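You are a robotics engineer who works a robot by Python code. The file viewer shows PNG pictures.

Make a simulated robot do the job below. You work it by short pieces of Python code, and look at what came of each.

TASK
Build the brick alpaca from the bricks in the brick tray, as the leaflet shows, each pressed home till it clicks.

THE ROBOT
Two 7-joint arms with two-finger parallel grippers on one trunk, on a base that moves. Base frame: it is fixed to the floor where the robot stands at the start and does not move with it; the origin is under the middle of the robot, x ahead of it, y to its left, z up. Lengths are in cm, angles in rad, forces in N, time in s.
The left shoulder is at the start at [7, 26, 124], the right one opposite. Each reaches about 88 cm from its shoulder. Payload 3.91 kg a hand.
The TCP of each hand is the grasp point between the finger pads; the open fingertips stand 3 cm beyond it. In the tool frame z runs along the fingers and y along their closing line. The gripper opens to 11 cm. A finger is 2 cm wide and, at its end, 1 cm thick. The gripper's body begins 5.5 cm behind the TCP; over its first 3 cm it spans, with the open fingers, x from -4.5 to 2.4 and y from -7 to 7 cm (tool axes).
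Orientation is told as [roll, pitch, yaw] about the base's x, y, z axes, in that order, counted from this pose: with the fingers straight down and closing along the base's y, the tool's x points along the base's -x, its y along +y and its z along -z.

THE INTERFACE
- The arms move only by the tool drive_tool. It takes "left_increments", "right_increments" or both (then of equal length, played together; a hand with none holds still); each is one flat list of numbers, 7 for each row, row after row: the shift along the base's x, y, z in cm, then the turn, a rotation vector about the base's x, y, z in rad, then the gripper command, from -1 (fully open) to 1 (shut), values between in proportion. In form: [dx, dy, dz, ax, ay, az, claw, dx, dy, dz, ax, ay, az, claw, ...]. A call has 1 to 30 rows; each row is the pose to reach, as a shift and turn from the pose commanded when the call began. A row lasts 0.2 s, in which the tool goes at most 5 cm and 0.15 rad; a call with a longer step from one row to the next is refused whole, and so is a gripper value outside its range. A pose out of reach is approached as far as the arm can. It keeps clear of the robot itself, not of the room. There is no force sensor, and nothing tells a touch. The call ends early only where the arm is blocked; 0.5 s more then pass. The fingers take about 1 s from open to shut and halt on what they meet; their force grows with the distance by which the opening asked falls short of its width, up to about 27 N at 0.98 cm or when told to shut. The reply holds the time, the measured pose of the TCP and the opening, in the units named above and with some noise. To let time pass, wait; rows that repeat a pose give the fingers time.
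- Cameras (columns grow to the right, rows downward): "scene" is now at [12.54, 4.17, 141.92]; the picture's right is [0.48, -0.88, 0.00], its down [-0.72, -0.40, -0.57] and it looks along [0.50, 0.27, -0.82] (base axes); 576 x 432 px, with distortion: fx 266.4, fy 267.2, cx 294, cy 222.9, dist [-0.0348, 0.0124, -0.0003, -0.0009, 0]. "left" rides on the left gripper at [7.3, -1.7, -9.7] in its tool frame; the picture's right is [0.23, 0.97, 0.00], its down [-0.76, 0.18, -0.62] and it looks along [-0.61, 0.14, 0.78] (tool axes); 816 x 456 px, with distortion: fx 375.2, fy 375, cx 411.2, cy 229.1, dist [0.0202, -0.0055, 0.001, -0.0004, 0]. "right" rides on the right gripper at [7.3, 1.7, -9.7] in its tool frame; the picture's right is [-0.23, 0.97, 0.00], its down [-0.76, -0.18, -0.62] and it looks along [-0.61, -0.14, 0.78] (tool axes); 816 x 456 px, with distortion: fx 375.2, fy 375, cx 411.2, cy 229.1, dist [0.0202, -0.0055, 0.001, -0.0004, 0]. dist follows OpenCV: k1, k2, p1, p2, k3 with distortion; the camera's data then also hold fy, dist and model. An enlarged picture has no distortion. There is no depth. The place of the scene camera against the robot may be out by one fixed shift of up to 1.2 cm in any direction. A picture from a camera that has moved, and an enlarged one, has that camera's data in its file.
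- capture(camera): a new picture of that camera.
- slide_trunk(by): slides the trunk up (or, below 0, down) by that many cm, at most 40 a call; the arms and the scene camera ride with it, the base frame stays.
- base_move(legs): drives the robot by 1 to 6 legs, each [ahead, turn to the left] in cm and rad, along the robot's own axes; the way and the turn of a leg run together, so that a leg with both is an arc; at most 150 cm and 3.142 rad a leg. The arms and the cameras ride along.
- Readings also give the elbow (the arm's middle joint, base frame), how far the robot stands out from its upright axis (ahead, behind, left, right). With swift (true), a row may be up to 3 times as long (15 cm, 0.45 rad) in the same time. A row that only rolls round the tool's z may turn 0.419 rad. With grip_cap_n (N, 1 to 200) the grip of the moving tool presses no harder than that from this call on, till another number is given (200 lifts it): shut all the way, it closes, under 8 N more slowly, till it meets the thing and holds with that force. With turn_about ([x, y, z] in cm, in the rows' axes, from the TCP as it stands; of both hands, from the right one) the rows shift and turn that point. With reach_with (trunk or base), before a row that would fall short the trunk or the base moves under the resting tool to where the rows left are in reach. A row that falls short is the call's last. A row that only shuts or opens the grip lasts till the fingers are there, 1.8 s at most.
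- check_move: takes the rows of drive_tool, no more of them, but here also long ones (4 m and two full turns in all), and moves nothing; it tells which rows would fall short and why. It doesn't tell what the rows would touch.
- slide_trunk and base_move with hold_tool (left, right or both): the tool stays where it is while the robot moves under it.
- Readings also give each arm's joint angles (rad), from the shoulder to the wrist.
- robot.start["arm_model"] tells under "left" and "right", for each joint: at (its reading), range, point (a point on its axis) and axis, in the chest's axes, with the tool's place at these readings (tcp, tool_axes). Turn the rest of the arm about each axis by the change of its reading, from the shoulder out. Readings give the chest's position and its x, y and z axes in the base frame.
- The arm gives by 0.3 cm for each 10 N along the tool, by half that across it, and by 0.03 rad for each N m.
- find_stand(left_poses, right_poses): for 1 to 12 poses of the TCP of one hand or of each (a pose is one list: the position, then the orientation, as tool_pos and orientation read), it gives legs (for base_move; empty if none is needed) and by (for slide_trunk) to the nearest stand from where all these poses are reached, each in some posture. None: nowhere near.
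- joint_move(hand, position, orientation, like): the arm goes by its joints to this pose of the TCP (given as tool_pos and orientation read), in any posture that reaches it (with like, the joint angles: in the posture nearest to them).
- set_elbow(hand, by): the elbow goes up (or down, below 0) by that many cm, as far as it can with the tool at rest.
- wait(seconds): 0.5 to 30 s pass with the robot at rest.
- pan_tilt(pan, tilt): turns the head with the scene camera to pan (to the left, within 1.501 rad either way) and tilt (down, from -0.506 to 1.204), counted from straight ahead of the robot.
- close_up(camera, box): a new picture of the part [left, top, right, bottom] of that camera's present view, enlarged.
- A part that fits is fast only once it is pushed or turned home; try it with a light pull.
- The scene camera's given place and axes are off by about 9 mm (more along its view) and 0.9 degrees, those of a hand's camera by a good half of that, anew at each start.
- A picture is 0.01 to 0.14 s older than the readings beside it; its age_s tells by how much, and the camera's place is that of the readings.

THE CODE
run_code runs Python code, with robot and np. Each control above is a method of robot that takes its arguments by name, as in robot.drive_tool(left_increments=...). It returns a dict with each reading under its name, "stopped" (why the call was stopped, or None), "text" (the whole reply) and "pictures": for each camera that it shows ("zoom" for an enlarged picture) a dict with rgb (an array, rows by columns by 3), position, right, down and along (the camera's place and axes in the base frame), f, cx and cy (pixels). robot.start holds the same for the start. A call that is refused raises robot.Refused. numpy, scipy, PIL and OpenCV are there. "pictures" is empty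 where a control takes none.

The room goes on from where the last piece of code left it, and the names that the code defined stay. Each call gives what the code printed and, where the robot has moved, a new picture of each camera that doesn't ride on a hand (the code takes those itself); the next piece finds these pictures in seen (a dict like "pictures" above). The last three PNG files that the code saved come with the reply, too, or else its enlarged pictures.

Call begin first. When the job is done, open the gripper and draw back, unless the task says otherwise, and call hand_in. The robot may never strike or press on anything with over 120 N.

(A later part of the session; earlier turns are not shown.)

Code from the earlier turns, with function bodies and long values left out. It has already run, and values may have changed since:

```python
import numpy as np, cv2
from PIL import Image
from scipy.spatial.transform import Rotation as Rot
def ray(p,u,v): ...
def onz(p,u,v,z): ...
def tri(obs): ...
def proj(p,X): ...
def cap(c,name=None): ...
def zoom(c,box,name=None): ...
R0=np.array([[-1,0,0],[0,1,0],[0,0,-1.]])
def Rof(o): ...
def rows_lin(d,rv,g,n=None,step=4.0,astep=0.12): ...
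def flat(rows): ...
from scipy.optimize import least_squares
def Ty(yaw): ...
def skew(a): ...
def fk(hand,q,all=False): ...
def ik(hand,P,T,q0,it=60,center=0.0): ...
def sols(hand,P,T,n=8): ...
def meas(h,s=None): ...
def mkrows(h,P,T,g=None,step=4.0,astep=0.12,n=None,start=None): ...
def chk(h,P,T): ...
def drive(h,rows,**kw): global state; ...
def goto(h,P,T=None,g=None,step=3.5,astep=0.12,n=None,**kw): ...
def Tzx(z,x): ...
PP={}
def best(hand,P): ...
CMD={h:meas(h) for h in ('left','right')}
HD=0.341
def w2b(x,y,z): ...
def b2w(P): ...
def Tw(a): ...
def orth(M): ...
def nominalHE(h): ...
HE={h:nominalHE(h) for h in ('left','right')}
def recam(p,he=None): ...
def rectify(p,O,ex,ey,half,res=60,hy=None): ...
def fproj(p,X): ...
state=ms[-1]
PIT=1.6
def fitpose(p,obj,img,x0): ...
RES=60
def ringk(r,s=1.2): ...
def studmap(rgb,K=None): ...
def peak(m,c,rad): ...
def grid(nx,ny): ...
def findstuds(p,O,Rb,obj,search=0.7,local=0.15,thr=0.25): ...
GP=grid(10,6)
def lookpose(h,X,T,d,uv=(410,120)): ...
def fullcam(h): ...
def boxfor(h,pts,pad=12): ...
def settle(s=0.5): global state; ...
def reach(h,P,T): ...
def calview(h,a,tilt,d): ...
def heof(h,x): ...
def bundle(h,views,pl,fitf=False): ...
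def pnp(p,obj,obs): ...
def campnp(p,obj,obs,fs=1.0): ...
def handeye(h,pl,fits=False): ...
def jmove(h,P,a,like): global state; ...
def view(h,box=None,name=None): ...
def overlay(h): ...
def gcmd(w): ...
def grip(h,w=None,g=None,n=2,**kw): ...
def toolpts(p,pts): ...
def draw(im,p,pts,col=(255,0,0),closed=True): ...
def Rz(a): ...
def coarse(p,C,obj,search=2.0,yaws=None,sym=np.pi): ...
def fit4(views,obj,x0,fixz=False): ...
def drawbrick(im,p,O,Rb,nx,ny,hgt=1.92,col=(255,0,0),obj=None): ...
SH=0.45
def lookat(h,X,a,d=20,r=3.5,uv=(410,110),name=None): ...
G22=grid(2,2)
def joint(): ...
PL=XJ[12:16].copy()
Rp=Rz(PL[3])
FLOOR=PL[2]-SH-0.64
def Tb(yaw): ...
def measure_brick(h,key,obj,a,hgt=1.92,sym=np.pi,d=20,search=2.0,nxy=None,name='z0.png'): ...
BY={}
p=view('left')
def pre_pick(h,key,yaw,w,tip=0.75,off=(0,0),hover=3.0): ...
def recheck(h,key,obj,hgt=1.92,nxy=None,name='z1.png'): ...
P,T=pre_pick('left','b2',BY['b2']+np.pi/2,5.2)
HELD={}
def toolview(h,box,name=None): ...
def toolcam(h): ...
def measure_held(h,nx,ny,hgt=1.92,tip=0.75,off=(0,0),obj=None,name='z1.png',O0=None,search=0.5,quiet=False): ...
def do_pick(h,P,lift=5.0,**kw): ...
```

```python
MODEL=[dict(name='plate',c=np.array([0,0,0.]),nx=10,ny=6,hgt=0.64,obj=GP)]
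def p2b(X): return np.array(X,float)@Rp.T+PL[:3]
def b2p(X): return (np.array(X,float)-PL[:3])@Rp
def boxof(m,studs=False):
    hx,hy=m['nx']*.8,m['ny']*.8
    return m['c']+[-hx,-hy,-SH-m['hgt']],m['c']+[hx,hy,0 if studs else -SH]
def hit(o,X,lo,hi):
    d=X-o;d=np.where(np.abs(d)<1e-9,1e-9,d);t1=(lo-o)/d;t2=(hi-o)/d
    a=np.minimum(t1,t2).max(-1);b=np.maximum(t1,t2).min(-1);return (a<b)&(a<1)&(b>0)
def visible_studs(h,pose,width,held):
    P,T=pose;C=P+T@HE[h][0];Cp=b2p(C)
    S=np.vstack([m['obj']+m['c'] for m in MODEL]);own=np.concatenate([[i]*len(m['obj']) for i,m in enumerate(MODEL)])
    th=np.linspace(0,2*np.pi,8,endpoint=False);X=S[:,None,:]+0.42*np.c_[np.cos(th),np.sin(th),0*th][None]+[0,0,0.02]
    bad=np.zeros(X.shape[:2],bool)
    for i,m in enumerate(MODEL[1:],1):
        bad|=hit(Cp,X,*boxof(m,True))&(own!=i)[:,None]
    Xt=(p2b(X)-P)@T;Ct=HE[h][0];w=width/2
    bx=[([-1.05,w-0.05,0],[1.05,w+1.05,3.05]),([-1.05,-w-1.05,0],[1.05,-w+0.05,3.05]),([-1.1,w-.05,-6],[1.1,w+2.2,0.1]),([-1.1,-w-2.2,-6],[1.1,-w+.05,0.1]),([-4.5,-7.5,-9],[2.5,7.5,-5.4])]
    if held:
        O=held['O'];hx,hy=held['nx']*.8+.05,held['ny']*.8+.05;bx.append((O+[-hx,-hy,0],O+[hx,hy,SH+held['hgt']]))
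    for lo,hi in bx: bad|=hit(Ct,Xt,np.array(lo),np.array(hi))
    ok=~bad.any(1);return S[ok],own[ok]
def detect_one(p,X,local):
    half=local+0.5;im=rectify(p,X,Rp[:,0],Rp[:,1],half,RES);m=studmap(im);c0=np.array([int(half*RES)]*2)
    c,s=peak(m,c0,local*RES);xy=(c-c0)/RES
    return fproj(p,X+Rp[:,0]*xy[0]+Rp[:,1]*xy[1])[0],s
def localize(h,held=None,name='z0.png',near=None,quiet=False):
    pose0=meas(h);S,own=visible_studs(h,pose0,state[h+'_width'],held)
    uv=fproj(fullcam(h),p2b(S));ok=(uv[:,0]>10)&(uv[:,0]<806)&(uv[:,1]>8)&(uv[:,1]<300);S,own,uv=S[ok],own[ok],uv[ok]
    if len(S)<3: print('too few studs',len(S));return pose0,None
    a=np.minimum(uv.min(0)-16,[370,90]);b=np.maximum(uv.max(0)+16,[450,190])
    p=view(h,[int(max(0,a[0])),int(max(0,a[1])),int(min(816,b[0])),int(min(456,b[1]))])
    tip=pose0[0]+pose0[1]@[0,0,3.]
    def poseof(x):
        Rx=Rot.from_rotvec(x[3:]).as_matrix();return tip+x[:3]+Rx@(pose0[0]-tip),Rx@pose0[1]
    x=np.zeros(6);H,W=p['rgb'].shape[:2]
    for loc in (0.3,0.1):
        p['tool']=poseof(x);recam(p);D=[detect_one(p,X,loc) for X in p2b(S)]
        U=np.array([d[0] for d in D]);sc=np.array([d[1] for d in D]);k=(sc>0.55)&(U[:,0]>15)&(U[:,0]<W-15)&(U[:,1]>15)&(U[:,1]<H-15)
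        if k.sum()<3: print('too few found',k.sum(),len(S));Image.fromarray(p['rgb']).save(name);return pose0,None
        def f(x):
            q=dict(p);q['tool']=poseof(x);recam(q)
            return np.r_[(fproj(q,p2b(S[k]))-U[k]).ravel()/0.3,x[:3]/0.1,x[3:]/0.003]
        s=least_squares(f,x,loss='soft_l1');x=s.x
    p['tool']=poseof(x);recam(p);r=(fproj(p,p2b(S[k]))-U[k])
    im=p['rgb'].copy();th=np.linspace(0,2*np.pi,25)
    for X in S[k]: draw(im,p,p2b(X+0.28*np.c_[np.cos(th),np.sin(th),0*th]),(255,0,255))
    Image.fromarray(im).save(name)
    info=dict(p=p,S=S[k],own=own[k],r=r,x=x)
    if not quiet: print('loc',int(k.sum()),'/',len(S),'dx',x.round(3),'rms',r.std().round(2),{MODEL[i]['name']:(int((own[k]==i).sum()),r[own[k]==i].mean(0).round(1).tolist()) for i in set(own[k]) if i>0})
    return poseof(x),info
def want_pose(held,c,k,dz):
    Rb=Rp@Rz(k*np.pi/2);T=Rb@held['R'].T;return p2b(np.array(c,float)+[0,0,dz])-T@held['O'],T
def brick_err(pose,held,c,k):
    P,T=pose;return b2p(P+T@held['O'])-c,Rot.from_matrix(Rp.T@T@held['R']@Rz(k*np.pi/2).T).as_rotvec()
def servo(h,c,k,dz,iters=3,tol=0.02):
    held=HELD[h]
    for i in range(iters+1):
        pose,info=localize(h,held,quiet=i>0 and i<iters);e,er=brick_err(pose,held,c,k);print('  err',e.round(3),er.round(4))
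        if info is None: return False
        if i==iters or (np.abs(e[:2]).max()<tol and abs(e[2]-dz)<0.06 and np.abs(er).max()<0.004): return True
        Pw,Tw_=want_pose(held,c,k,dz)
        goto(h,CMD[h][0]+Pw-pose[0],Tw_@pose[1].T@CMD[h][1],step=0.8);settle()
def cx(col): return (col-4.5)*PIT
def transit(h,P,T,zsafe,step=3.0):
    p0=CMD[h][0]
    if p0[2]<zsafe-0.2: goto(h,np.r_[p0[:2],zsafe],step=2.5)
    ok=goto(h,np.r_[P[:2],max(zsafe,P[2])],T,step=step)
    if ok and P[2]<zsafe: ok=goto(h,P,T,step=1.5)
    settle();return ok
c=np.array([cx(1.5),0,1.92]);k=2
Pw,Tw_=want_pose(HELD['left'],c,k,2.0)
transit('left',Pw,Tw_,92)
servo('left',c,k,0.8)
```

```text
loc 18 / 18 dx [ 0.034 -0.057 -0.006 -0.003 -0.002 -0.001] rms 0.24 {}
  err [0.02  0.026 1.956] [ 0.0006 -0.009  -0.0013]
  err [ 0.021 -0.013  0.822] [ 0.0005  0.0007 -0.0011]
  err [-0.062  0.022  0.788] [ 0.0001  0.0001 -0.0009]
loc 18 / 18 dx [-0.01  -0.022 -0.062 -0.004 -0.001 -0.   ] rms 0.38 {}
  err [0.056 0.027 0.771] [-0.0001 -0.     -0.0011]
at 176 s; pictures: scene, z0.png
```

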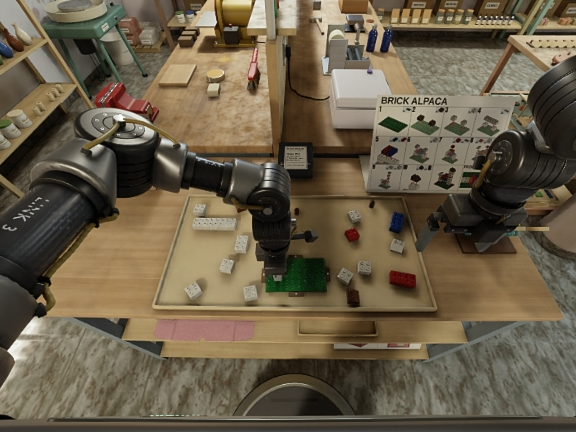

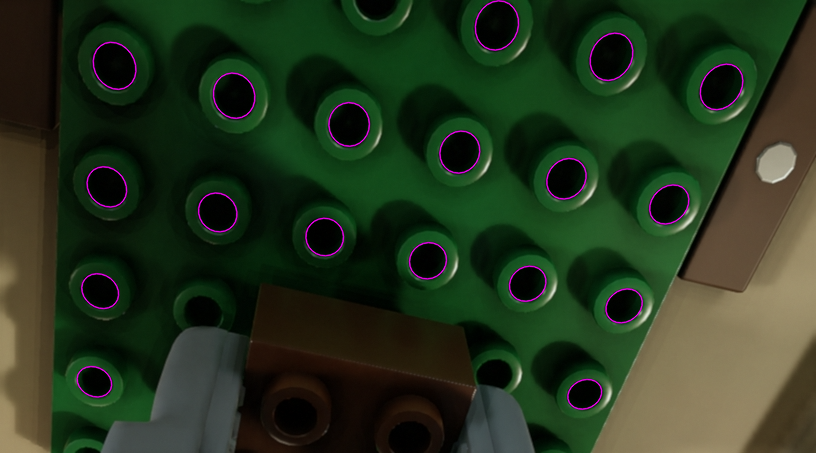

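```python
OFFS=[]
def observe(h,c,k,quiet=True,rehold=False,learn=False):
    held=HELD[h]
    if rehold:
        hh=measure_held(h,held['nx'],held['ny'],held['hgt'],obj=held['obj'],O0=held['O'],quiet=True,search=0.6)
        if hh is not None: held=hh
    pose,info=localize(h,held,quiet=quiet);e,er=brick_err(pose,held,c,k)
    d=pose[0]-CMD[h][0];dr=Rot.from_matrix(pose[1]@CMD[h][1].T).as_rotvec()
    if learn and info is not None: OFFS.append(np.r_[d,dr])
    give=d-(np.mean(OFFS,0)[:3] if OFFS else 0)
    print('  err',e.round(3),er.round(3),'give',(give@Rp).round(3),'slip',(held['O']-HELD[h]['O']).round(3),'n',0 if info is None else len(info['S']),'w',state[h+'_width'])
    return e,er,give,held
def aim(h,c,k,dz,step=0.5,dxy=(0,0)):
    Pw,Tw_=want_pose(HELD[h],np.array(c)+[dxy[0],dxy[1],0],k,dz);o=np.mean(OFFS,0) if OFFS else np.zeros(6)
    ok=goto(h,Pw-o[:3],Rot.from_rotvec(-o[3:]).as_matrix()@Tw_,step=step);settle();return ok
OFFS.clear();observe('left',c,k,learn=True)
for dz in (0.8,0.7,0.6):
    aim('left',c,k,dz);observe('left',c,k,learn=True)
print(np.array(OFFS))
for dz in (0.4,0.2,0.0):
    aim('left',c,k,dz);print(dz);observe('left',c,k,rehold=True)
```

```text
err [0.057 0.027 0.772] [-0.     0.    -0.001] give [0. 0. 0.] slip [0. 0. 0.] n 18 w 3.06
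  err [-0.037 -0.053  0.75 ] [-0.    -0.     0.008] give [-0.019 -0.026 -0.025] slip [0. 0. 0.] n 17 w 3.06
  err [-0.012 -0.023  0.721] [-0.     0.    -0.001] give [-0.008 -0.015  0.014] slip [0. 0. 0.] n 17 w 3.06
  err [ 0.008 -0.02   0.602] [-0.001  0.001 -0.001] give [ 0.007 -0.014  0.001] slip [0. 0. 0.] n 17 w 3.06
[[ 0.0661 -0.0025 -0.061  -0.0071 -0.0038 -0.0043]
 [ 0.0038  0.0149 -0.1109 -0.0076 -0.0038  0.0037]
 [ 0.0091  0.0095 -0.0649 -0.0074 -0.0035 -0.0014]
 [ 0.0118 -0.0083 -0.0771 -0.0062 -0.0025 -0.0015]]
0.4
  err [ 0.014 -0.01   0.363] [-0.002  0.01  -0.001] give [ 0.015 -0.006 -0.018] slip [-0.     0.003  0.019] n 17 w 3.06
0.2
  err [ 0.025 -0.007  0.355] [-0.     0.012 -0.   ] give [ 0.033 -0.005  0.178] slip [-0.005  0.003  0.024] n 17 w 3.06
0.0
  err [ 0.038 -0.007  0.358] [ 0.001  0.015 -0.   ] give [ 0.046 -0.007  0.375] slip [0.001 0.003 0.017] n 17 w 3.06
at 181 s; pictures: scene, z1.png, z0.png
```

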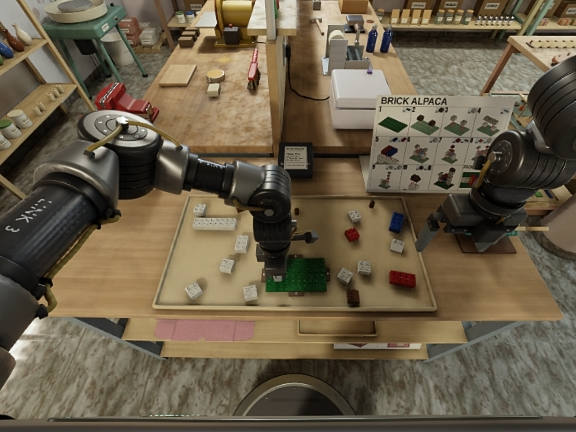

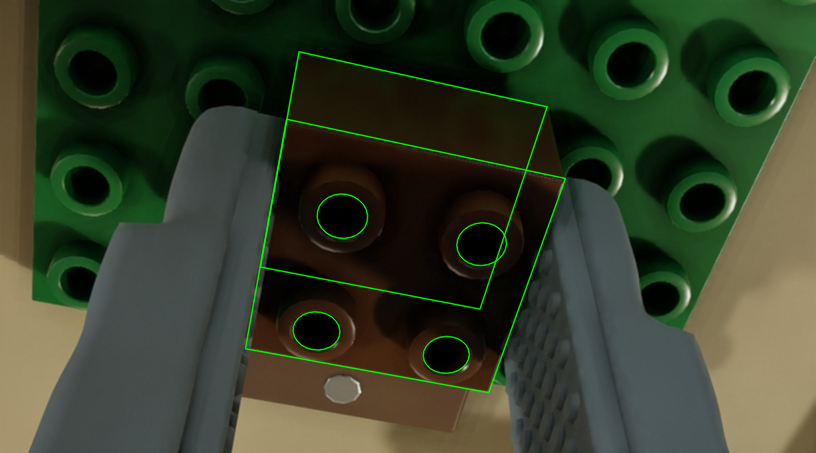

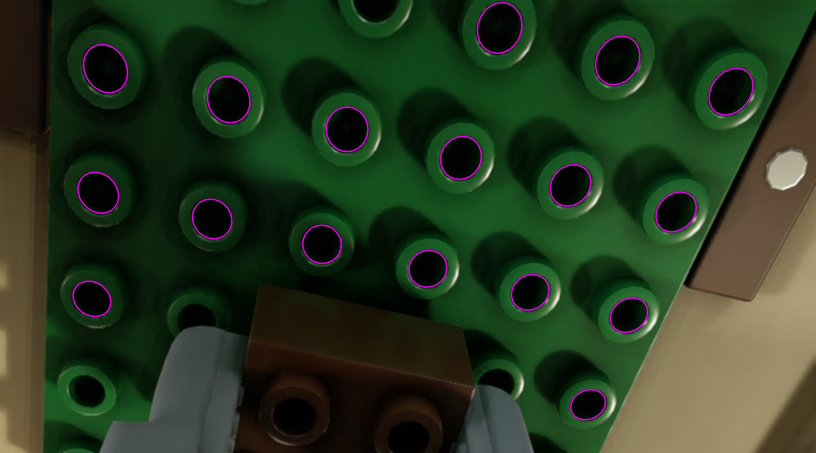

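```python
for dz in (-0.2,-0.4,-0.6):
    aim('left',c,k,dz);print(dz);e,er,g,hh=observe('left',c,k,rehold=True)
    if e[2]<0.1: break
```

```text
-0.2
  err [ 0.04  -0.008  0.353] [ 0.001  0.018 -0.001] give [ 0.052 -0.008  0.574] slip [-0.002  0.004  0.021] n 17 w 3.06
-0.4
  err [ 0.049 -0.009  0.353] [ 0.002  0.02  -0.001] give [ 0.061 -0.009  0.769] slip [0.001 0.003 0.017] n 17 w 3.06
-0.6
  err [-0.033 -0.01  -0.06 ] [ 0.002  0.017 -0.001] give [-0.037 -0.009  0.534] slip [ 0.004  0.004 -0.007] n 17 w 3.06
at 184 s; pictures: scene, z1.png, z0.png
```

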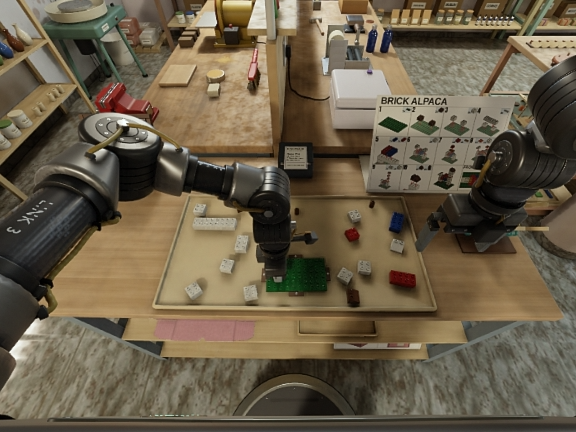

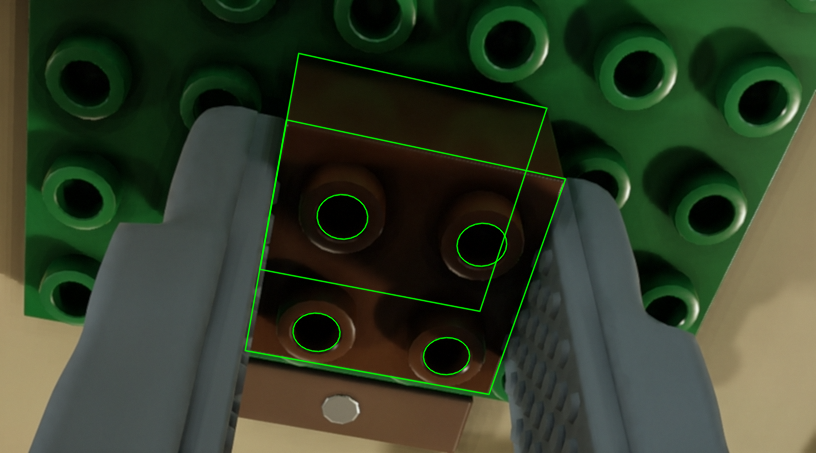

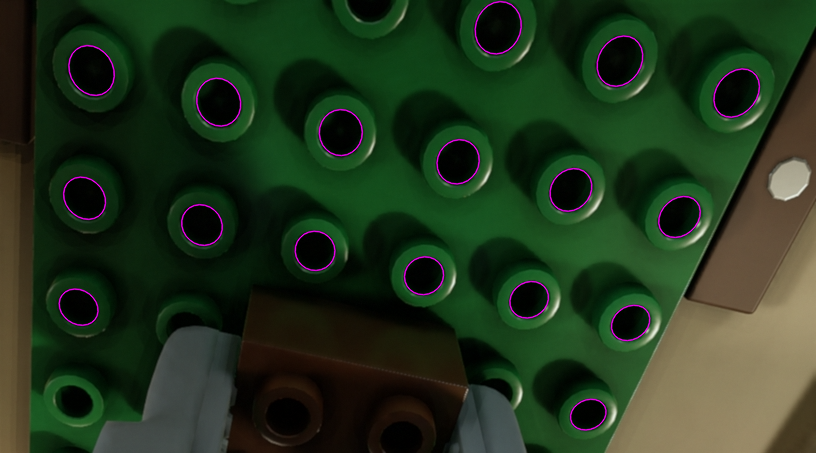

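```python
aim('left',c,k,0.15);observe('left',c,k,rehold=True)
aim('left',c,k,-0.06)
def release(h,w=None,up=4.0):
    w=w or HELD[h]['ny']*PIT+1.2
    grip(h,w,n=1);settle();goto(h,CMD[h][0]+[0,0,up],step=1.2);settle()
def add(name,c,nx,ny,hgt=1.92,obj=None):
    MODEL.append(dict(name=name,c=np.array(c,float),nx=nx,ny=ny,hgt=hgt,obj=grid(nx,ny) if obj is None else obj))
def inspect(h,i=-1,name='z1.png'):
    m=MODEL[i];keep=m['obj'];m['obj']=np.zeros((0,3))
    try: pose,info=localize(h,None,quiet=False)
    finally: m['obj']=keep
    C=p2b(m['c']);r=max(m['nx'],m['ny'])*.8+1.5
    p=view(h,boxfor(h,[C+np.array([a,b,0])*r+[0,0,zz] for a in (-1,1) for b in (-1,1) for zz in (0,-2)],4));p['tool']=pose;recam(p)
    p['obs']=findstuds(p,C,Rp,m['obj'],search=0.4,thr=0.5)
    im=p['rgb'].copy()
    if len(p['obs'])>=2:
        x,e=fit4([p],m['obj'],np.r_[C,PL[3]]);x2,e2=fit4([p],m['obj'],np.r_[C,PL[3]],True)
        print('inspect',m['name'],len(p['obs']),'free',(b2p(x[:3])-m['c']).round(3),round(x[3]-PL[3],4),'res',round(e,2),'fixz',(b2p(np.r_[x2[:2],C[2]])-m['c'])[:2].round(3))
    drawbrick(im,p,C,Rp,m['nx'],m['ny'],m['hgt'],(0,255,0),m['obj']);Image.fromarray(np.hstack([im[:,204:612],p['rgb'][:,204:612]]) if max(m['nx'],m['ny'])<=2 else im).save(name)
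release('left',up=5);add('b2',c,2,2);inspect('left')
```

```text
err [-0.034 -0.009 -0.056] [ 0.002  0.017 -0.001] give [-0.037 -0.008 -0.212] slip [ 0.003  0.004 -0.006] n 17 w 3.06
loc 17 / 17 dx [-0.114 -0.077  0.039 -0.003  0.001  0.   ] rms 0.31 {}
inspect b2 4 free [-0.011 -0.001 -0.016] -0.001 res 0.05 fixz [-0.004  0.   ]
at 189 s; pictures: scene, z0.png, z1.png
```

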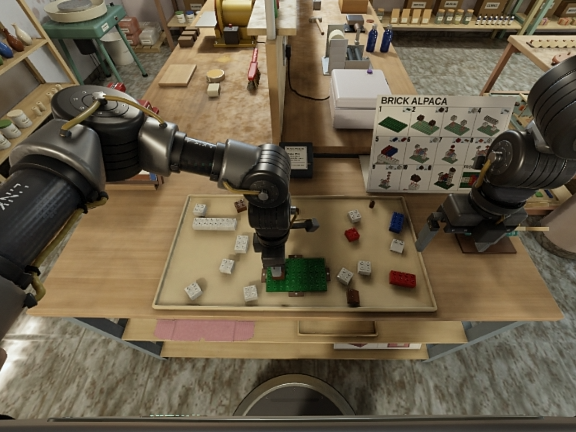

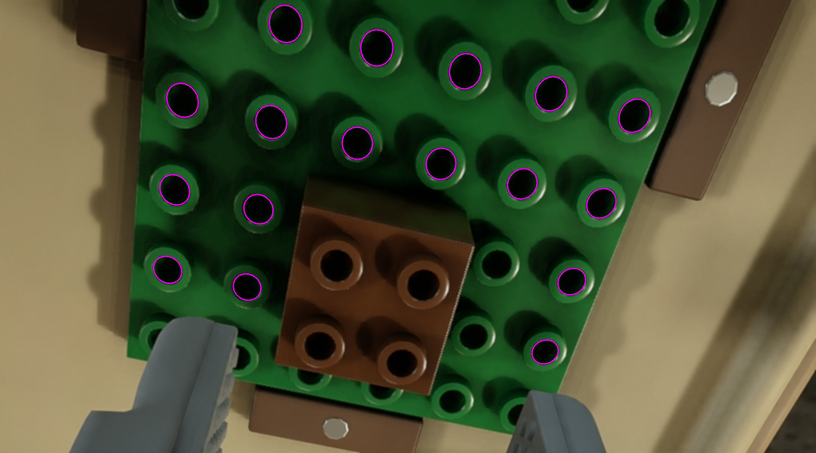

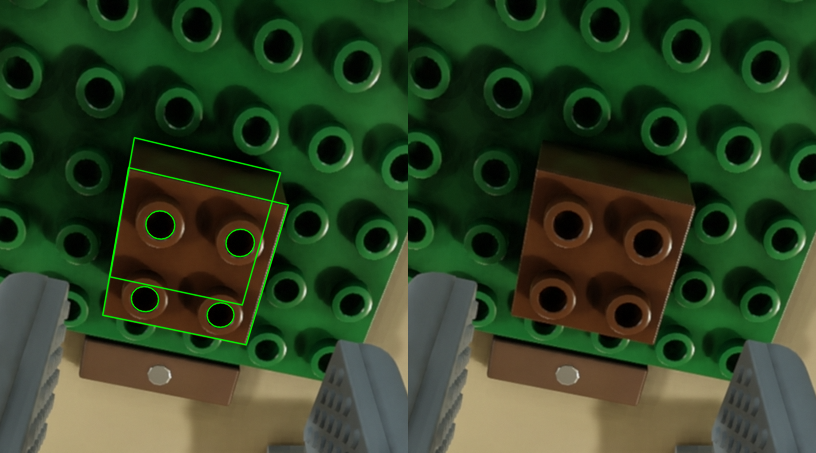

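```python
def aof(T): return (np.arctan2(-T[1,0],-T[0,0])-HD)%(2*np.pi)
_goto=goto
def goto(h,P,T=None,**kw):
    if T is not None and abs(aof(T)-aof(CMD[h][1]))>2.6:
        if not _goto(h,(np.array(P)+CMD[h][0])/2,Tw((aof(T)+aof(CMD[h][1]))/2),**kw): return False
    return _goto(h,P,T,**kw)
_mh=measure_held
def measure_held(h,*a,**kw):
    r=_mh(h,*a,**kw)
    if r is None: return None
    r['O']=r['O']+0.004*(HE[h][0]-r['O'])
    rv=Rot.from_matrix(R0.T@r['R']).as_rotvec();r['rv']=rv
    r['R']=R0@Rot.from_rotvec([0.2*rv[0],0.3*rv[1],rv[2]]).as_matrix();return r
def up(h,z):
    if CMD[h][0][2]<z: goto(h,np.r_[CMD[h][0][:2],z],step=2.5)
up('left',95)
print(chk('left',lookpose('left',np.r_[PP['b1'][:2],84.85],Tw(1.57),20,(410,110)),Tw(1.57)))
print(chk('left',np.r_[PP['b1'][:2],86.2],Tw(1.57)))
x=measure_brick('left','b1',G22,1.57,sym=np.pi/2,nxy=(2,2));cap('left','l.png');print(state['left_joint angles'],state['chest position'])
```

```text
every row is in reach
every row is in reach
b1 score 0.66 4 free [57.3095 48.9474 84.8743  0.7752] 0.02 fixz [57.3052 48.956  84.8501  0.7752] 0.05 W [68.2713 17.2684] a 0.434
[1.527, -0.005, -2.22, 0.634, -1.112, 0.48, -2.372] [-1.21, 9.78, 131.25]
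at 193 s; pictures: scene, z0.png, l.png
```

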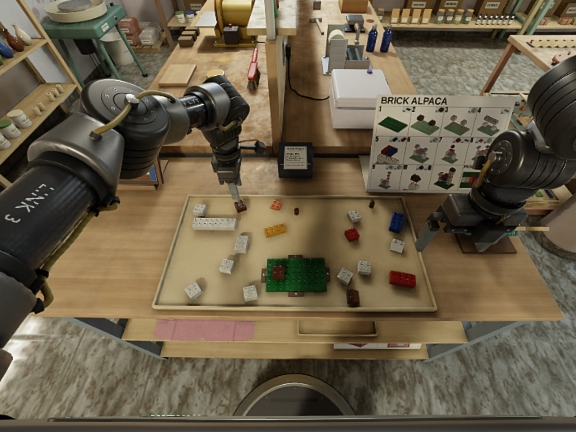

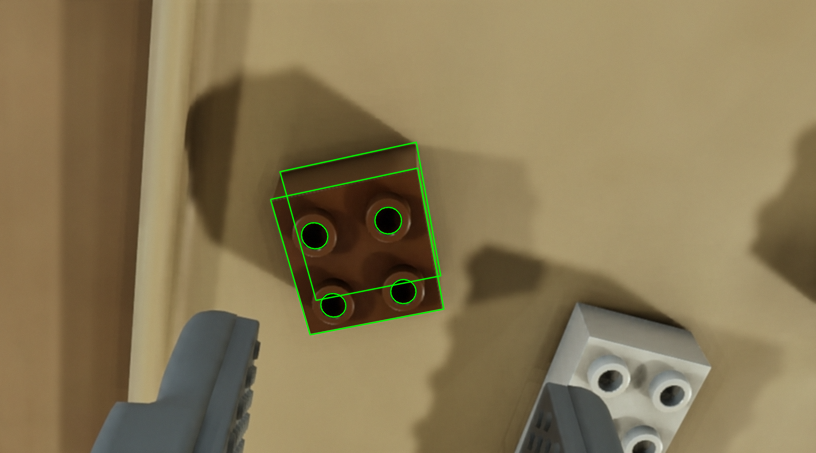

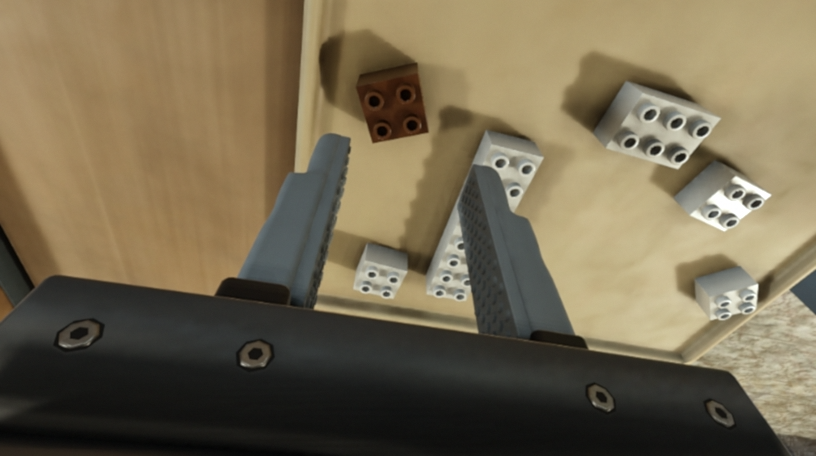

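```python
def pick(h,key,a,nx,ny,hgt=1.92,tip=0.75,off=(0,0),obj=None,sobj=None,w=None,snxy=None):
    # a: tool yaw in robot axes; nx along tool x, ny along the closing line; sobj: studs in the survey frame
    P,T=pre_pick(h,key,HD+a,w or ny*PIT+1.8,tip,off)
    x=recheck(h,key,sobj if sobj is not None else grid(nx,ny),hgt,nxy=snxy)
    if x is None or np.abs(x[:2]-PP[key][:2]).max()>0.3: print('brick not where it was');return False
    P[:2]+=0.5*(x[:2]-PP[key][:2])
    do_pick(h,P)
    HELD[h]=measure_held(h,nx,ny,hgt,tip,off,obj);return HELD[h] is not None
def ztop(): return PL[2]+max(m['c'][2] for m in MODEL)
def approach(h,c,k,dzs=(1.0,0.8,0.7)):
    Pw,Tw_=want_pose(HELD[h],c,k,1.8)
    if not transit(h,Pw,Tw_,max(ztop()+3.75+2.5,91)): return False
    OFFS.clear();observe(h,c,k,learn=True,quiet=False)
    for dz in dzs:
        aim(h,c,k,dz);e,er,g,hh=observe(h,c,k,learn=True)
    OFFS.pop(0);return True
def press(h,c,k,dzs=(0.35,-0.1,-0.45,-0.65,-0.85)):
    for dz in dzs:
        aim(h,c,k,dz,step=0.3);print(dz,end='');e,er,g,hh=observe(h,c,k,rehold=True)
        if np.abs(e[:2]).max()>0.2 or np.abs(er).max()>0.05: print('off line');return False
        if e[2]<0.1 and dz<0: HELD[h]=hh;return True
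    return False
def finish(h,name,c,k,nx,ny,hgt=1.92,obj=None,pull=0.2,upz=5,w=None):
    aim(h,c,k,pull,step=0.3);print('pull',end='');e,er,g,hh=observe(h,c,k,rehold=True)
    aim(h,c,k,0.0)
    if e[2]>0.1: print('NOT FAST');return False
    release(h,w=w,up=upz);add(name,c,nx,ny,hgt,obj);inspect(h);return True
c=np.array([cx(7.5),0,1.92]);k=0
if pick('left','b1',BY['b1']-HD+np.pi,2,2,snxy=(2,2)): approach('left',c,k)
print(state['left_joint angles'])
```

```text
recheck 4 [-0.0722 -0.1607  0.      0.0011] 0.1
!! None t: 200.0
left_tool_pos: [57.08, 48.83, 87.01]
left_orientation: [0.001, -0.002, -2.365]
left_width: 5.06
left_joint angles: [1.365, -0.119, -2.564, 0.38, -0.848, 0.74, -0.234]
left_elbow: [32.81, 42.87, 121.02]
left hand out of reach, approached as far as the arm can: row 4 (row 4: joint 3 at its end (1 is at the shoulder); short by 0.9 cm and 0.0 rad)
right_tool_pos: [46.42, -5.21, 108.03]
right_orientation: [-0.003, 0.002, -2.802]
right_width: 10.98
right_joint angles: [2.016, 0.812, -2.072, 2.342, -1.239, 0.098, -0.099]
right_elbow: [47.25, -28.04, 142.02]
left joints allow a turn about the tool's z of: [2.793, -3.316]
trunk travel left (down, up): [-82.3, 11.7]
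robot x, y, heading: [-1.26, 9.84, 0.341]
stands out: [76.4, 28.4, 32.3, 59.4]
chest position: [-1.18, 9.84, 131.15]
chest axes: [[0.9428, 0.3335, -0.0002], [-0.3335, 0.9428, 0.0002], [0.0002, -0.0001, 1.0]]
head pan, tilt: [0.0, 0.949]
width 3.04 [-0.1491 -0.0557  0.7799]
no studs seen
[1.475, -0.065, -2.412, 0.525, -0.974, 0.634, -0.3]
at 203 s; pictures: scene, z1.png
```

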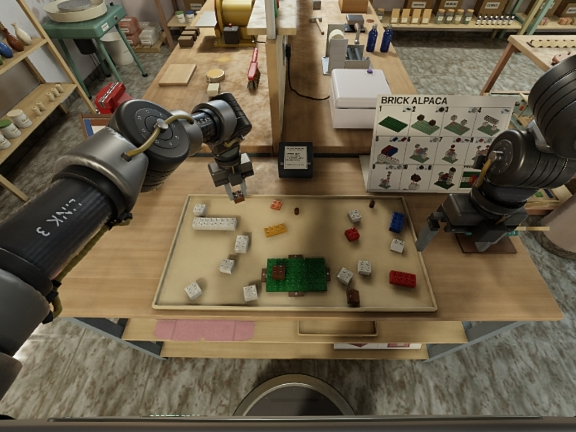

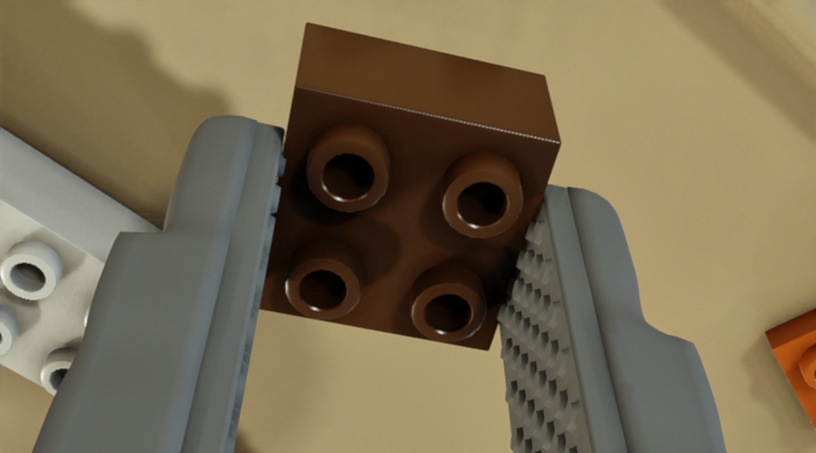

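```python
def trunk(by):
    global state
    state=robot.slide_trunk(by=by,hold_tool='both');print(state['stopped'],state['chest position'],[(meas(h)[0]-CMD[h][0]).round(2) for h in CMD])
    for h in CMD: CMD[h]=(meas(h)[0],Tw(aof(meas(h)[1])))
def do_pick(h,P,lift=5.0,**kw):
    if not goto(h,P,step=1.0): raise RuntimeError('fell short before gripping')
    grip(h,g=1,n=1,**kw);settle();print('width',state[h+'_width'],meas(h)[0]-P)
    goto(h,P+[0,0,lift],step=1.5);settle()
goto('right',w2b(44,-30,104),Tw(3.14))
trunk(-6)
hh=measure_held('left',2,2,tip=1.55);print(hh['O'])
zdown=FLOOR+2.37+hh['O'][2];print(zdown)
P=np.r_[PP['b1'][:2]-[1.0,0.4],zdown+0.1]
print(chk('left',P-[0,0,1.5],CMD['left'][1]))
```

```text
None [-1.17, 9.82, 125.5] [array([ 0.05, -0.18,  0.06]), array([ 0.04,  0.09, -0.08])]
held 4 O [0.1168 0.0127 2.1435] rot [-0.0094 -0.0123 -0.0025] free tilt [-0.013  -0.0167] res 0.13 w 3.04
[0.1445 0.0066 2.0978]
86.94790426605071
every row is in reach
at 206 s; pictures: scene, z1.png
```

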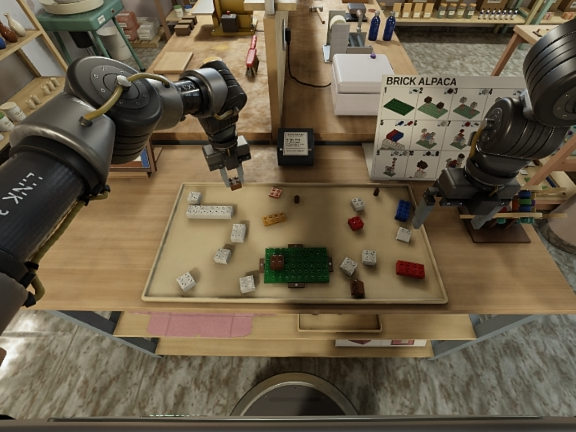

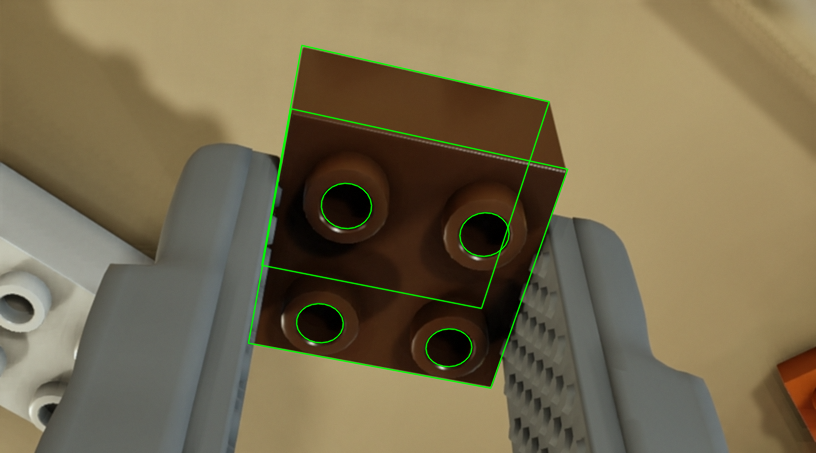

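```python
T=CMD['left'][1]
goto('left',P+[0,0,1.5],step=1.5);goto('left',P,step=0.5);settle();grip('left',4.4,n=1);settle()
P2=np.r_[(P+T@hh['O'])[:2],FLOOR+3.75]
do_pick('left',P2);HELD['left']=measure_held('left',2,2)
if HELD['left']: approach('left',c,k)
print(state['left_joint angles'])
```

```text
width 3.06 [ 0.0471  0.0574 -0.0301]
held 4 O [-0.0785  0.0136  1.3893] rot [-0.005  -0.0114 -0.0126] free tilt [-0.0067 -0.0149] res 0.13 w 3.06
loc 18 / 18 dx [-0.093  0.022 -0.108  0.004 -0.     0.001] rms 0.2 {}
  err [-0.133  0.02   1.735] [ 0.007  0.002 -0.001] give [0. 0. 0.] slip [0. 0. 0.] n 18 w 3.06
  err [-0.009 -0.06   1.041] [-0.003  0.003 -0.001] give [-0.002 -0.028  0.021] slip [0. 0. 0.] n 18 w 3.06
  err [-0.073 -0.01   0.809] [-0.003  0.003 -0.001] give [-0.046 -0.004  0.006] slip [0. 0. 0.] n 18 w 3.06
  err [-0.035  0.007  0.721] [0.002 0.001 0.004] give [-0.026  0.003  0.016] slip [0. 0. 0.] n 17 w 3.06
[1.555, -0.182, -1.977, 1.491, -1.166, 0.014, 1.71]
at 222 s; pictures: scene, z1.png, z0.png
```

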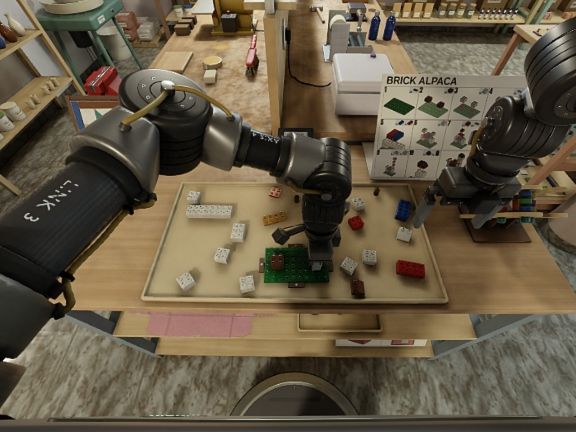

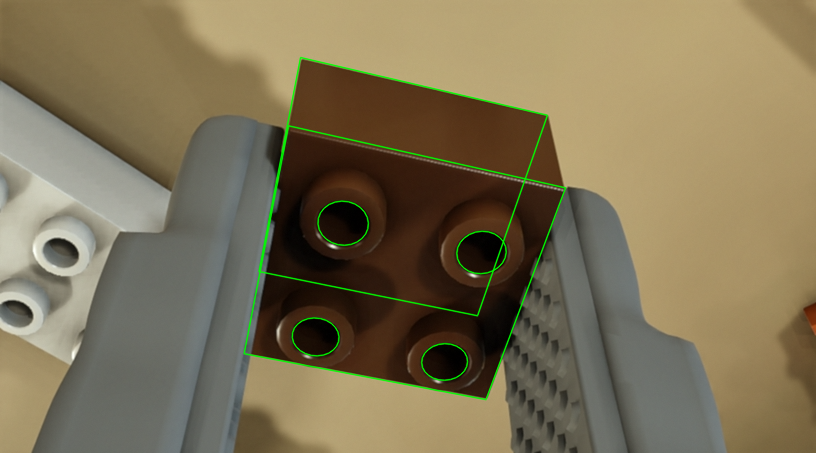

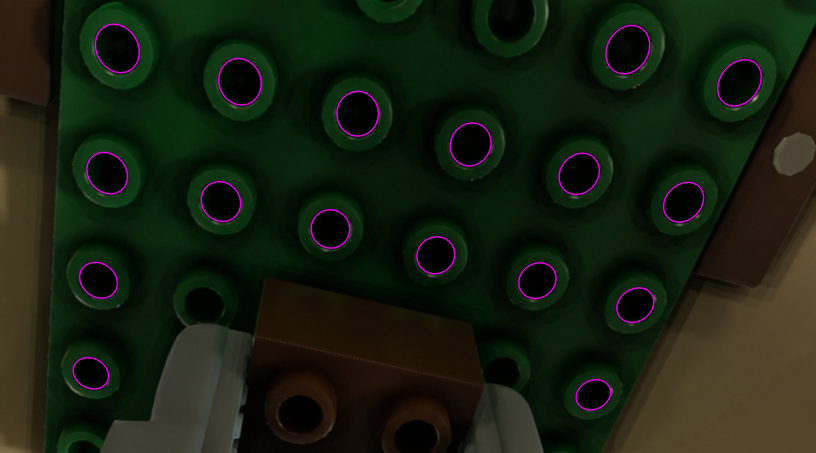

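```python
if press('left',c,k): finish('left','b1',c,k,2,2)
```

```text
0.35  err [ 0.018 -0.032  0.358] [ 0.    -0.002  0.005] give [ 0.008 -0.039  0.012] slip [-0.009  0.005  0.004] n 16 w 3.06
-0.1  err [ 0.046 -0.001  0.245] [ 0.001 -0.002  0.001] give [ 0.036 -0.009  0.35 ] slip [-0.01   0.005  0.005] n 17 w 3.06
-0.45  err [ 0.037  0.003 -0.032] [ 0.002 -0.003  0.002] give [ 0.029 -0.005  0.417] slip [-0.005  0.005 -0.002] n 16 w 3.06
pull  err [ 0.034  0.003 -0.03 ] [ 0.    -0.004  0.001] give [ 0.029  0.003 -0.23 ] slip [-0.001 -0.    -0.001] n 17 w 3.06
loc 18 / 18 dx [ 0.033  0.053 -0.036  0.005 -0.001 -0.005] rms 0.25 {}
inspect b1 4 free [ 0.031  0.008 -0.034] 0.0072 res 0.06 fixz [0.017 0.005]
at 231 s; pictures: scene, z0.png, z1.png
```

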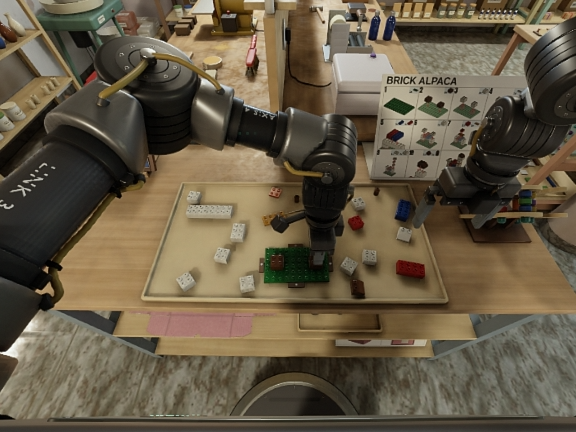

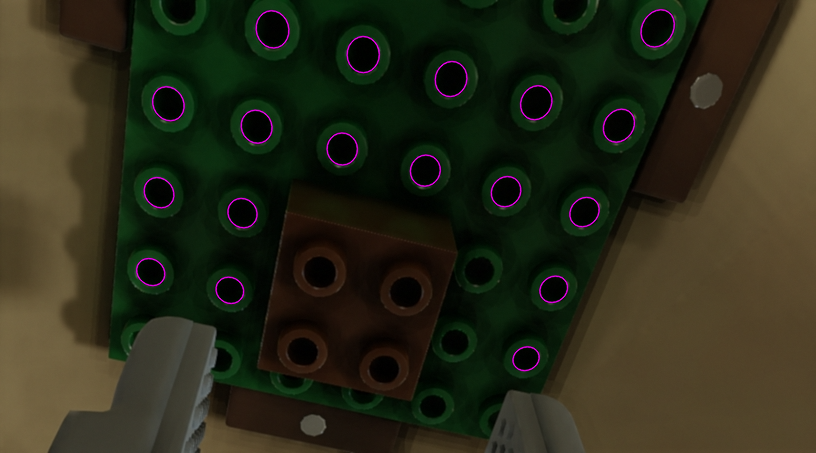

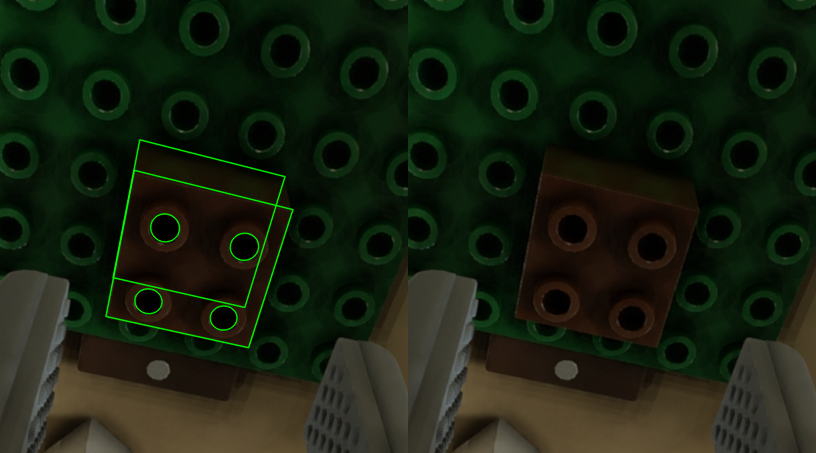

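```python
def press(h,c,k,dzs=(0.35,-0.1,-0.45,-0.7,-0.9),final=-0.85):
    for dz in dzs:
        aim(h,c,k,dz,step=0.3);print(dz,end='');e,er,g,hh=observe(h,c,k,rehold=True)
        if np.abs(e[:2]).max()>0.2 or np.abs(er).max()>0.05: print('off line');return False
        if e[2]<0.1 and dz<0:
            if dz>final: aim(h,c,k,final,step=0.3);print(final,end='');e,er,g,hh=observe(h,c,k,rehold=True)
            HELD[h]=hh;return True
    return False
up('left',96)
x=measure_brick('left','w4',G22,3.14,sym=np.pi/2,nxy=(2,2))
p=view('left',boxfor('left',[PP['w4']+np.array([i,j,0])*2.2 for i in (-1,1) for j in (-1,1)],2),'z1.png')
im=rectify(p,PP['w4'],Rz(BY['w4'])[:,0],-Rz(BY['w4'])[:,1],2.0,120).copy()
for g in G22:
    for r in (0.28,0.47): cv2.circle(im,(int(240+g[0]*120),int(240+g[1]*120)),int(r*120),(255,0,0),1)
Image.fromarray(im).save('z2.png')
```

```text
w4 score 0.59 4 free [31.9263 33.6302 84.8355  0.5658] 0.04 fixz [31.9308 33.6333 84.8501  0.5658] 0.05 W [39.2336 11.3139] a 0.225
at 236 s; pictures: scene, z0.png, z1.png, z2.png
```

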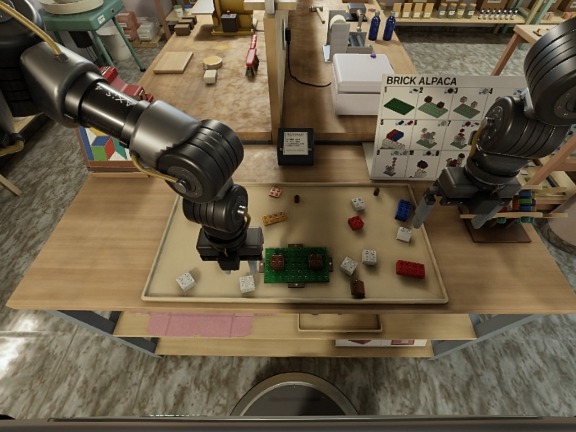

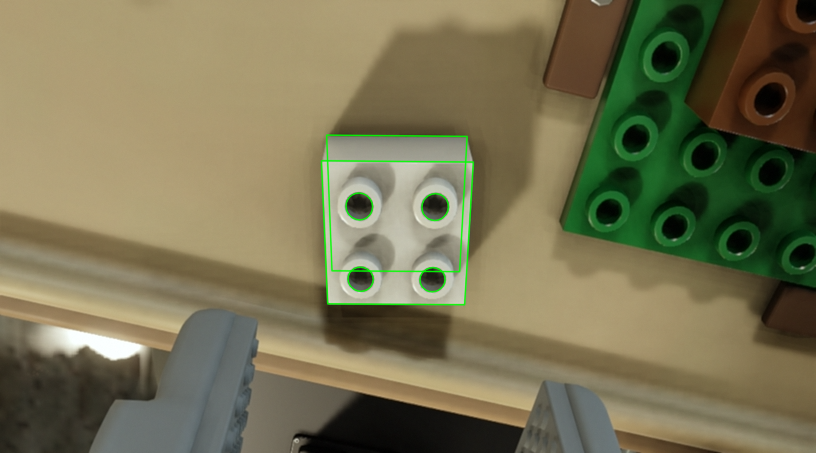

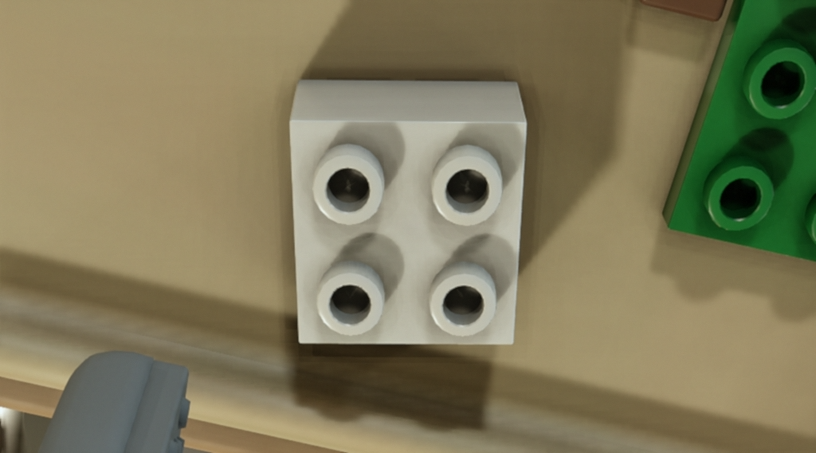

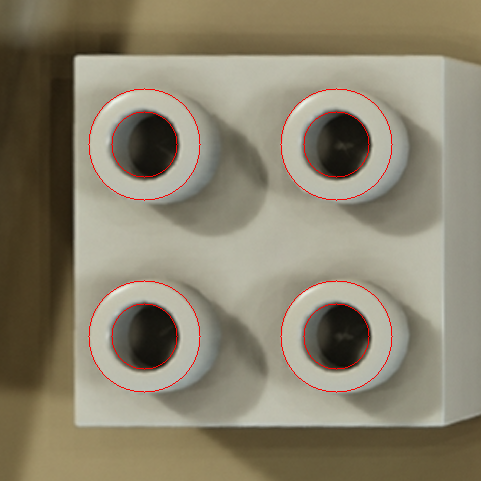

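```python
c=np.array([cx(1.5),0,3.84]);k=2
if pick('left','w4',BY['w4']-HD+np.pi,2,2,snxy=(2,2),w=4.3):
    if approach('left',c,k) and press('left',c,k): finish('left','w4',c,k,2,2)
```

```text
recheck 4 [-0.0017 -0.0647  0.     -0.0002] 0.08
width 3.04 [-0.12    0.149  -0.0801]
held 4 O [-0.0584  0.0196  1.3751] rot [-0.0093 -0.0199 -0.0065] free tilt [-0.0124 -0.0263] res 0.18 w 3.04
loc 17 / 17 dx [-0.037  0.083 -0.041 -0.004 -0.002 -0.003] rms 0.26 {}
  err [-0.172 -0.002  1.796] [-0.003  0.001  0.   ] give [0. 0. 0.] slip [0. 0. 0.] n 17 w 3.04
  err [0.014 0.026 0.978] [-0.004  0.002  0.001] give [ 0.008  0.015 -0.011] slip [0. 0. 0.] n 18 w 3.04
  err [0.022 0.03  0.753] [-0.004  0.001  0.001] give [ 0.016  0.024 -0.032] slip [0. 0. 0.] n 18 w 3.04
  err [ 0.037 -0.05   0.735] [-0.003  0.001  0.001] give [ 0.028 -0.034  0.026] slip [0. 0. 0.] n 18 w 3.04
0.35  err [-0.057 -0.019  0.33 ] [-0.002 -0.001  0.002] give [-0.062 -0.013 -0.007] slip [0.001 0.005 0.012] n 18 w 3.04
-0.1  err [-0.054 -0.02   0.237] [-0.     0.     0.003] give [-0.054 -0.016  0.355] slip [-0.002  0.006  0.018] n 18 w 3.04
-0.45  err [-0.055 -0.021 -0.025] [ 0.001 -0.001  0.002] give [-0.058 -0.018  0.439] slip [-0.001  0.006  0.014] n 18 w 3.04
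-0.85  err [-0.043 -0.016 -0.04 ] [-0.002  0.004  0.002] give [-0.04  -0.011  0.823] slip [-0.     0.005  0.012] n 18 w 3.04
pull  err [-0.055 -0.019 -0.035] [-0.001 -0.     0.002] give [-0.058 -0.017 -0.239] slip [ 0.002 -0.    -0.004] n 18 w 3.04
loc 16 / 16 dx [-0.023  0.063 -0.071 -0.005 -0.003  0.001] rms 0.24 {}
inspect w4 4 free [-0.057 -0.021 -0.043] 0.0029 res 0.04 fixz [-0.038 -0.017]
at 262 s; pictures: scene, z0.png, z1.png
```

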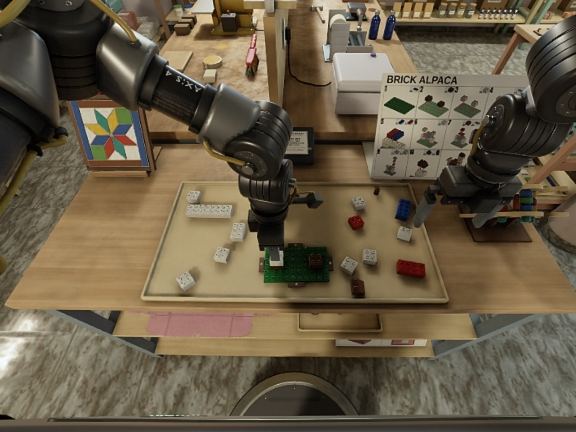

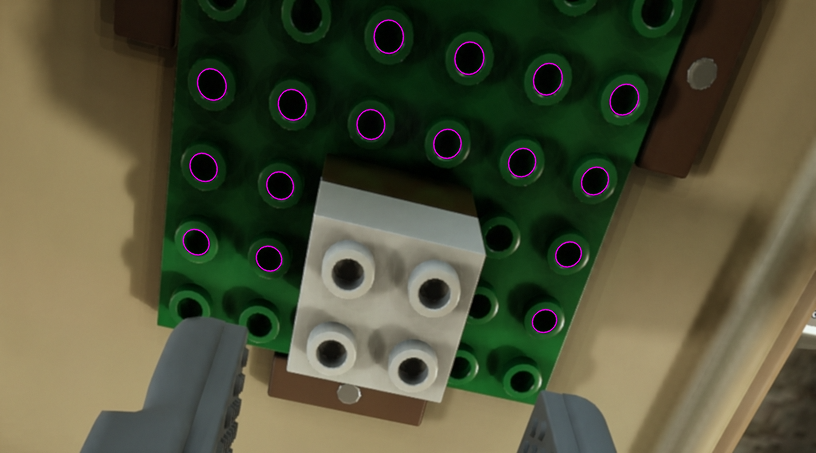

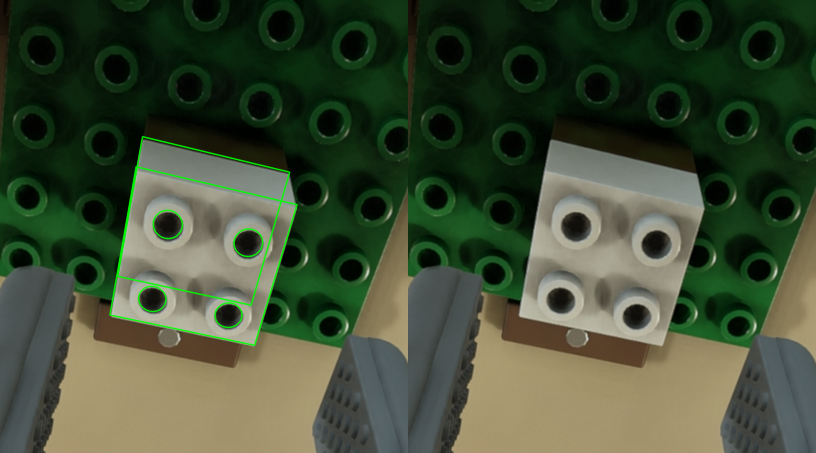

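```python
h='left';P0=CMD[h][0].copy()
def offs(h):
    pose,info=localize(h,None,quiet=True);tip=lambda p:p[0]+p[1]@[0,0,3.]
    return np.r_[(tip(pose)-tip(CMD[h]))@Rp,Rot.from_matrix(pose[1]@CMD[h][1].T).as_rotvec()@Rp]
for dz in (1.5,1.0,0.5,0,-0.2,-0.4,1.5,1.0,0.5,0,-0.2,-0.4,-0.4,-0.4,-0.45,-0.5):
    goto(h,P0+[0,0,dz],step=0.5);settle();print(dz,offs(h).round(3),state['left_joint angles'],state['chest position'][2])
```

```text
1.5 [-0.145 -0.007 -0.122 -0.007  0.008  0.001] [1.878, 0.023, -2.136, 1.894, -0.946, 0.122, -1.307] 125.01
1.0 [-0.119  0.016 -0.061 -0.007  0.008  0.002] [1.868, 0.021, -2.142, 1.888, -0.944, 0.115, -1.311] 125.01
0.5 [-0.084  0.053 -0.091 -0.008  0.009  0.002] [1.857, 0.017, -2.147, 1.88, -0.941, 0.106, -1.316] 125.01
0 [-0.168 -0.006 -0.048 -0.007  0.009  0.001] [1.847, 0.017, -2.152, 1.88, -0.939, 0.096, -1.318] 125.01
-0.2 [-0.132  0.022 -0.075 -0.008  0.009  0.002] [1.841, 0.016, -2.154, 1.874, -0.937, 0.094, -1.319] 125.01
-0.4 [-0.112  0.059 -0.02  -0.008  0.009  0.001] [1.838, 0.014, -2.155, 1.871, -0.937, 0.093, -1.321] 125.01
1.5 [-0.122  0.013 -0.082 -0.007  0.008  0.001] [1.874, 0.024, -2.131, 1.892, -0.951, 0.122, -1.309] 125.01
1.0 [-0.186 -0.055 -0.002 -0.007  0.008  0.001] [1.866, 0.024, -2.136, 1.892, -0.949, 0.112, -1.311] 125.01
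0.5 [-0.169 -0.048 -0.03  -0.008  0.009  0.002] [1.855, 0.021, -2.142, 1.885, -0.948, 0.103, -1.314] 125.01
0 [-0.138 -0.014 -0.048 -0.008  0.009  0.002] [1.843, 0.019, -2.147, 1.878, -0.944, 0.096, -1.318] 125.01
-0.2 [-0.122  0.005 -0.049 -0.008  0.009  0.002] [1.84, 0.017, -2.149, 1.874, -0.944, 0.093, -1.321] 125.01
-0.4 [-0.105  0.021 -0.067 -0.008  0.009  0.001] [1.834, 0.016, -2.15, 1.871, -0.942, 0.089, -1.323] 125.01
-0.4 [-0.107  0.023 -0.07  -0.008  0.009  0.001] [1.834, 0.016, -2.15, 1.871, -0.942, 0.089, -1.323] 125.01
-0.4 [-0.106  0.023 -0.068 -0.008  0.009  0.001] [1.834, 0.016, -2.15, 1.871, -0.942, 0.089, -1.323] 125.01
-0.45 [-0.106  0.023 -0.017 -0.008  0.009  0.002] [1.834, 0.016, -2.15, 1.871, -0.942, 0.089, -1.323] 125.01
-0.5 [-0.099  0.036 -0.094 -0.007  0.009  0.002] [1.831, 0.016, -2.152, 1.869, -0.942, 0.087, -1.323] 125.01
at 279 s; pictures: scene, z0.png
```

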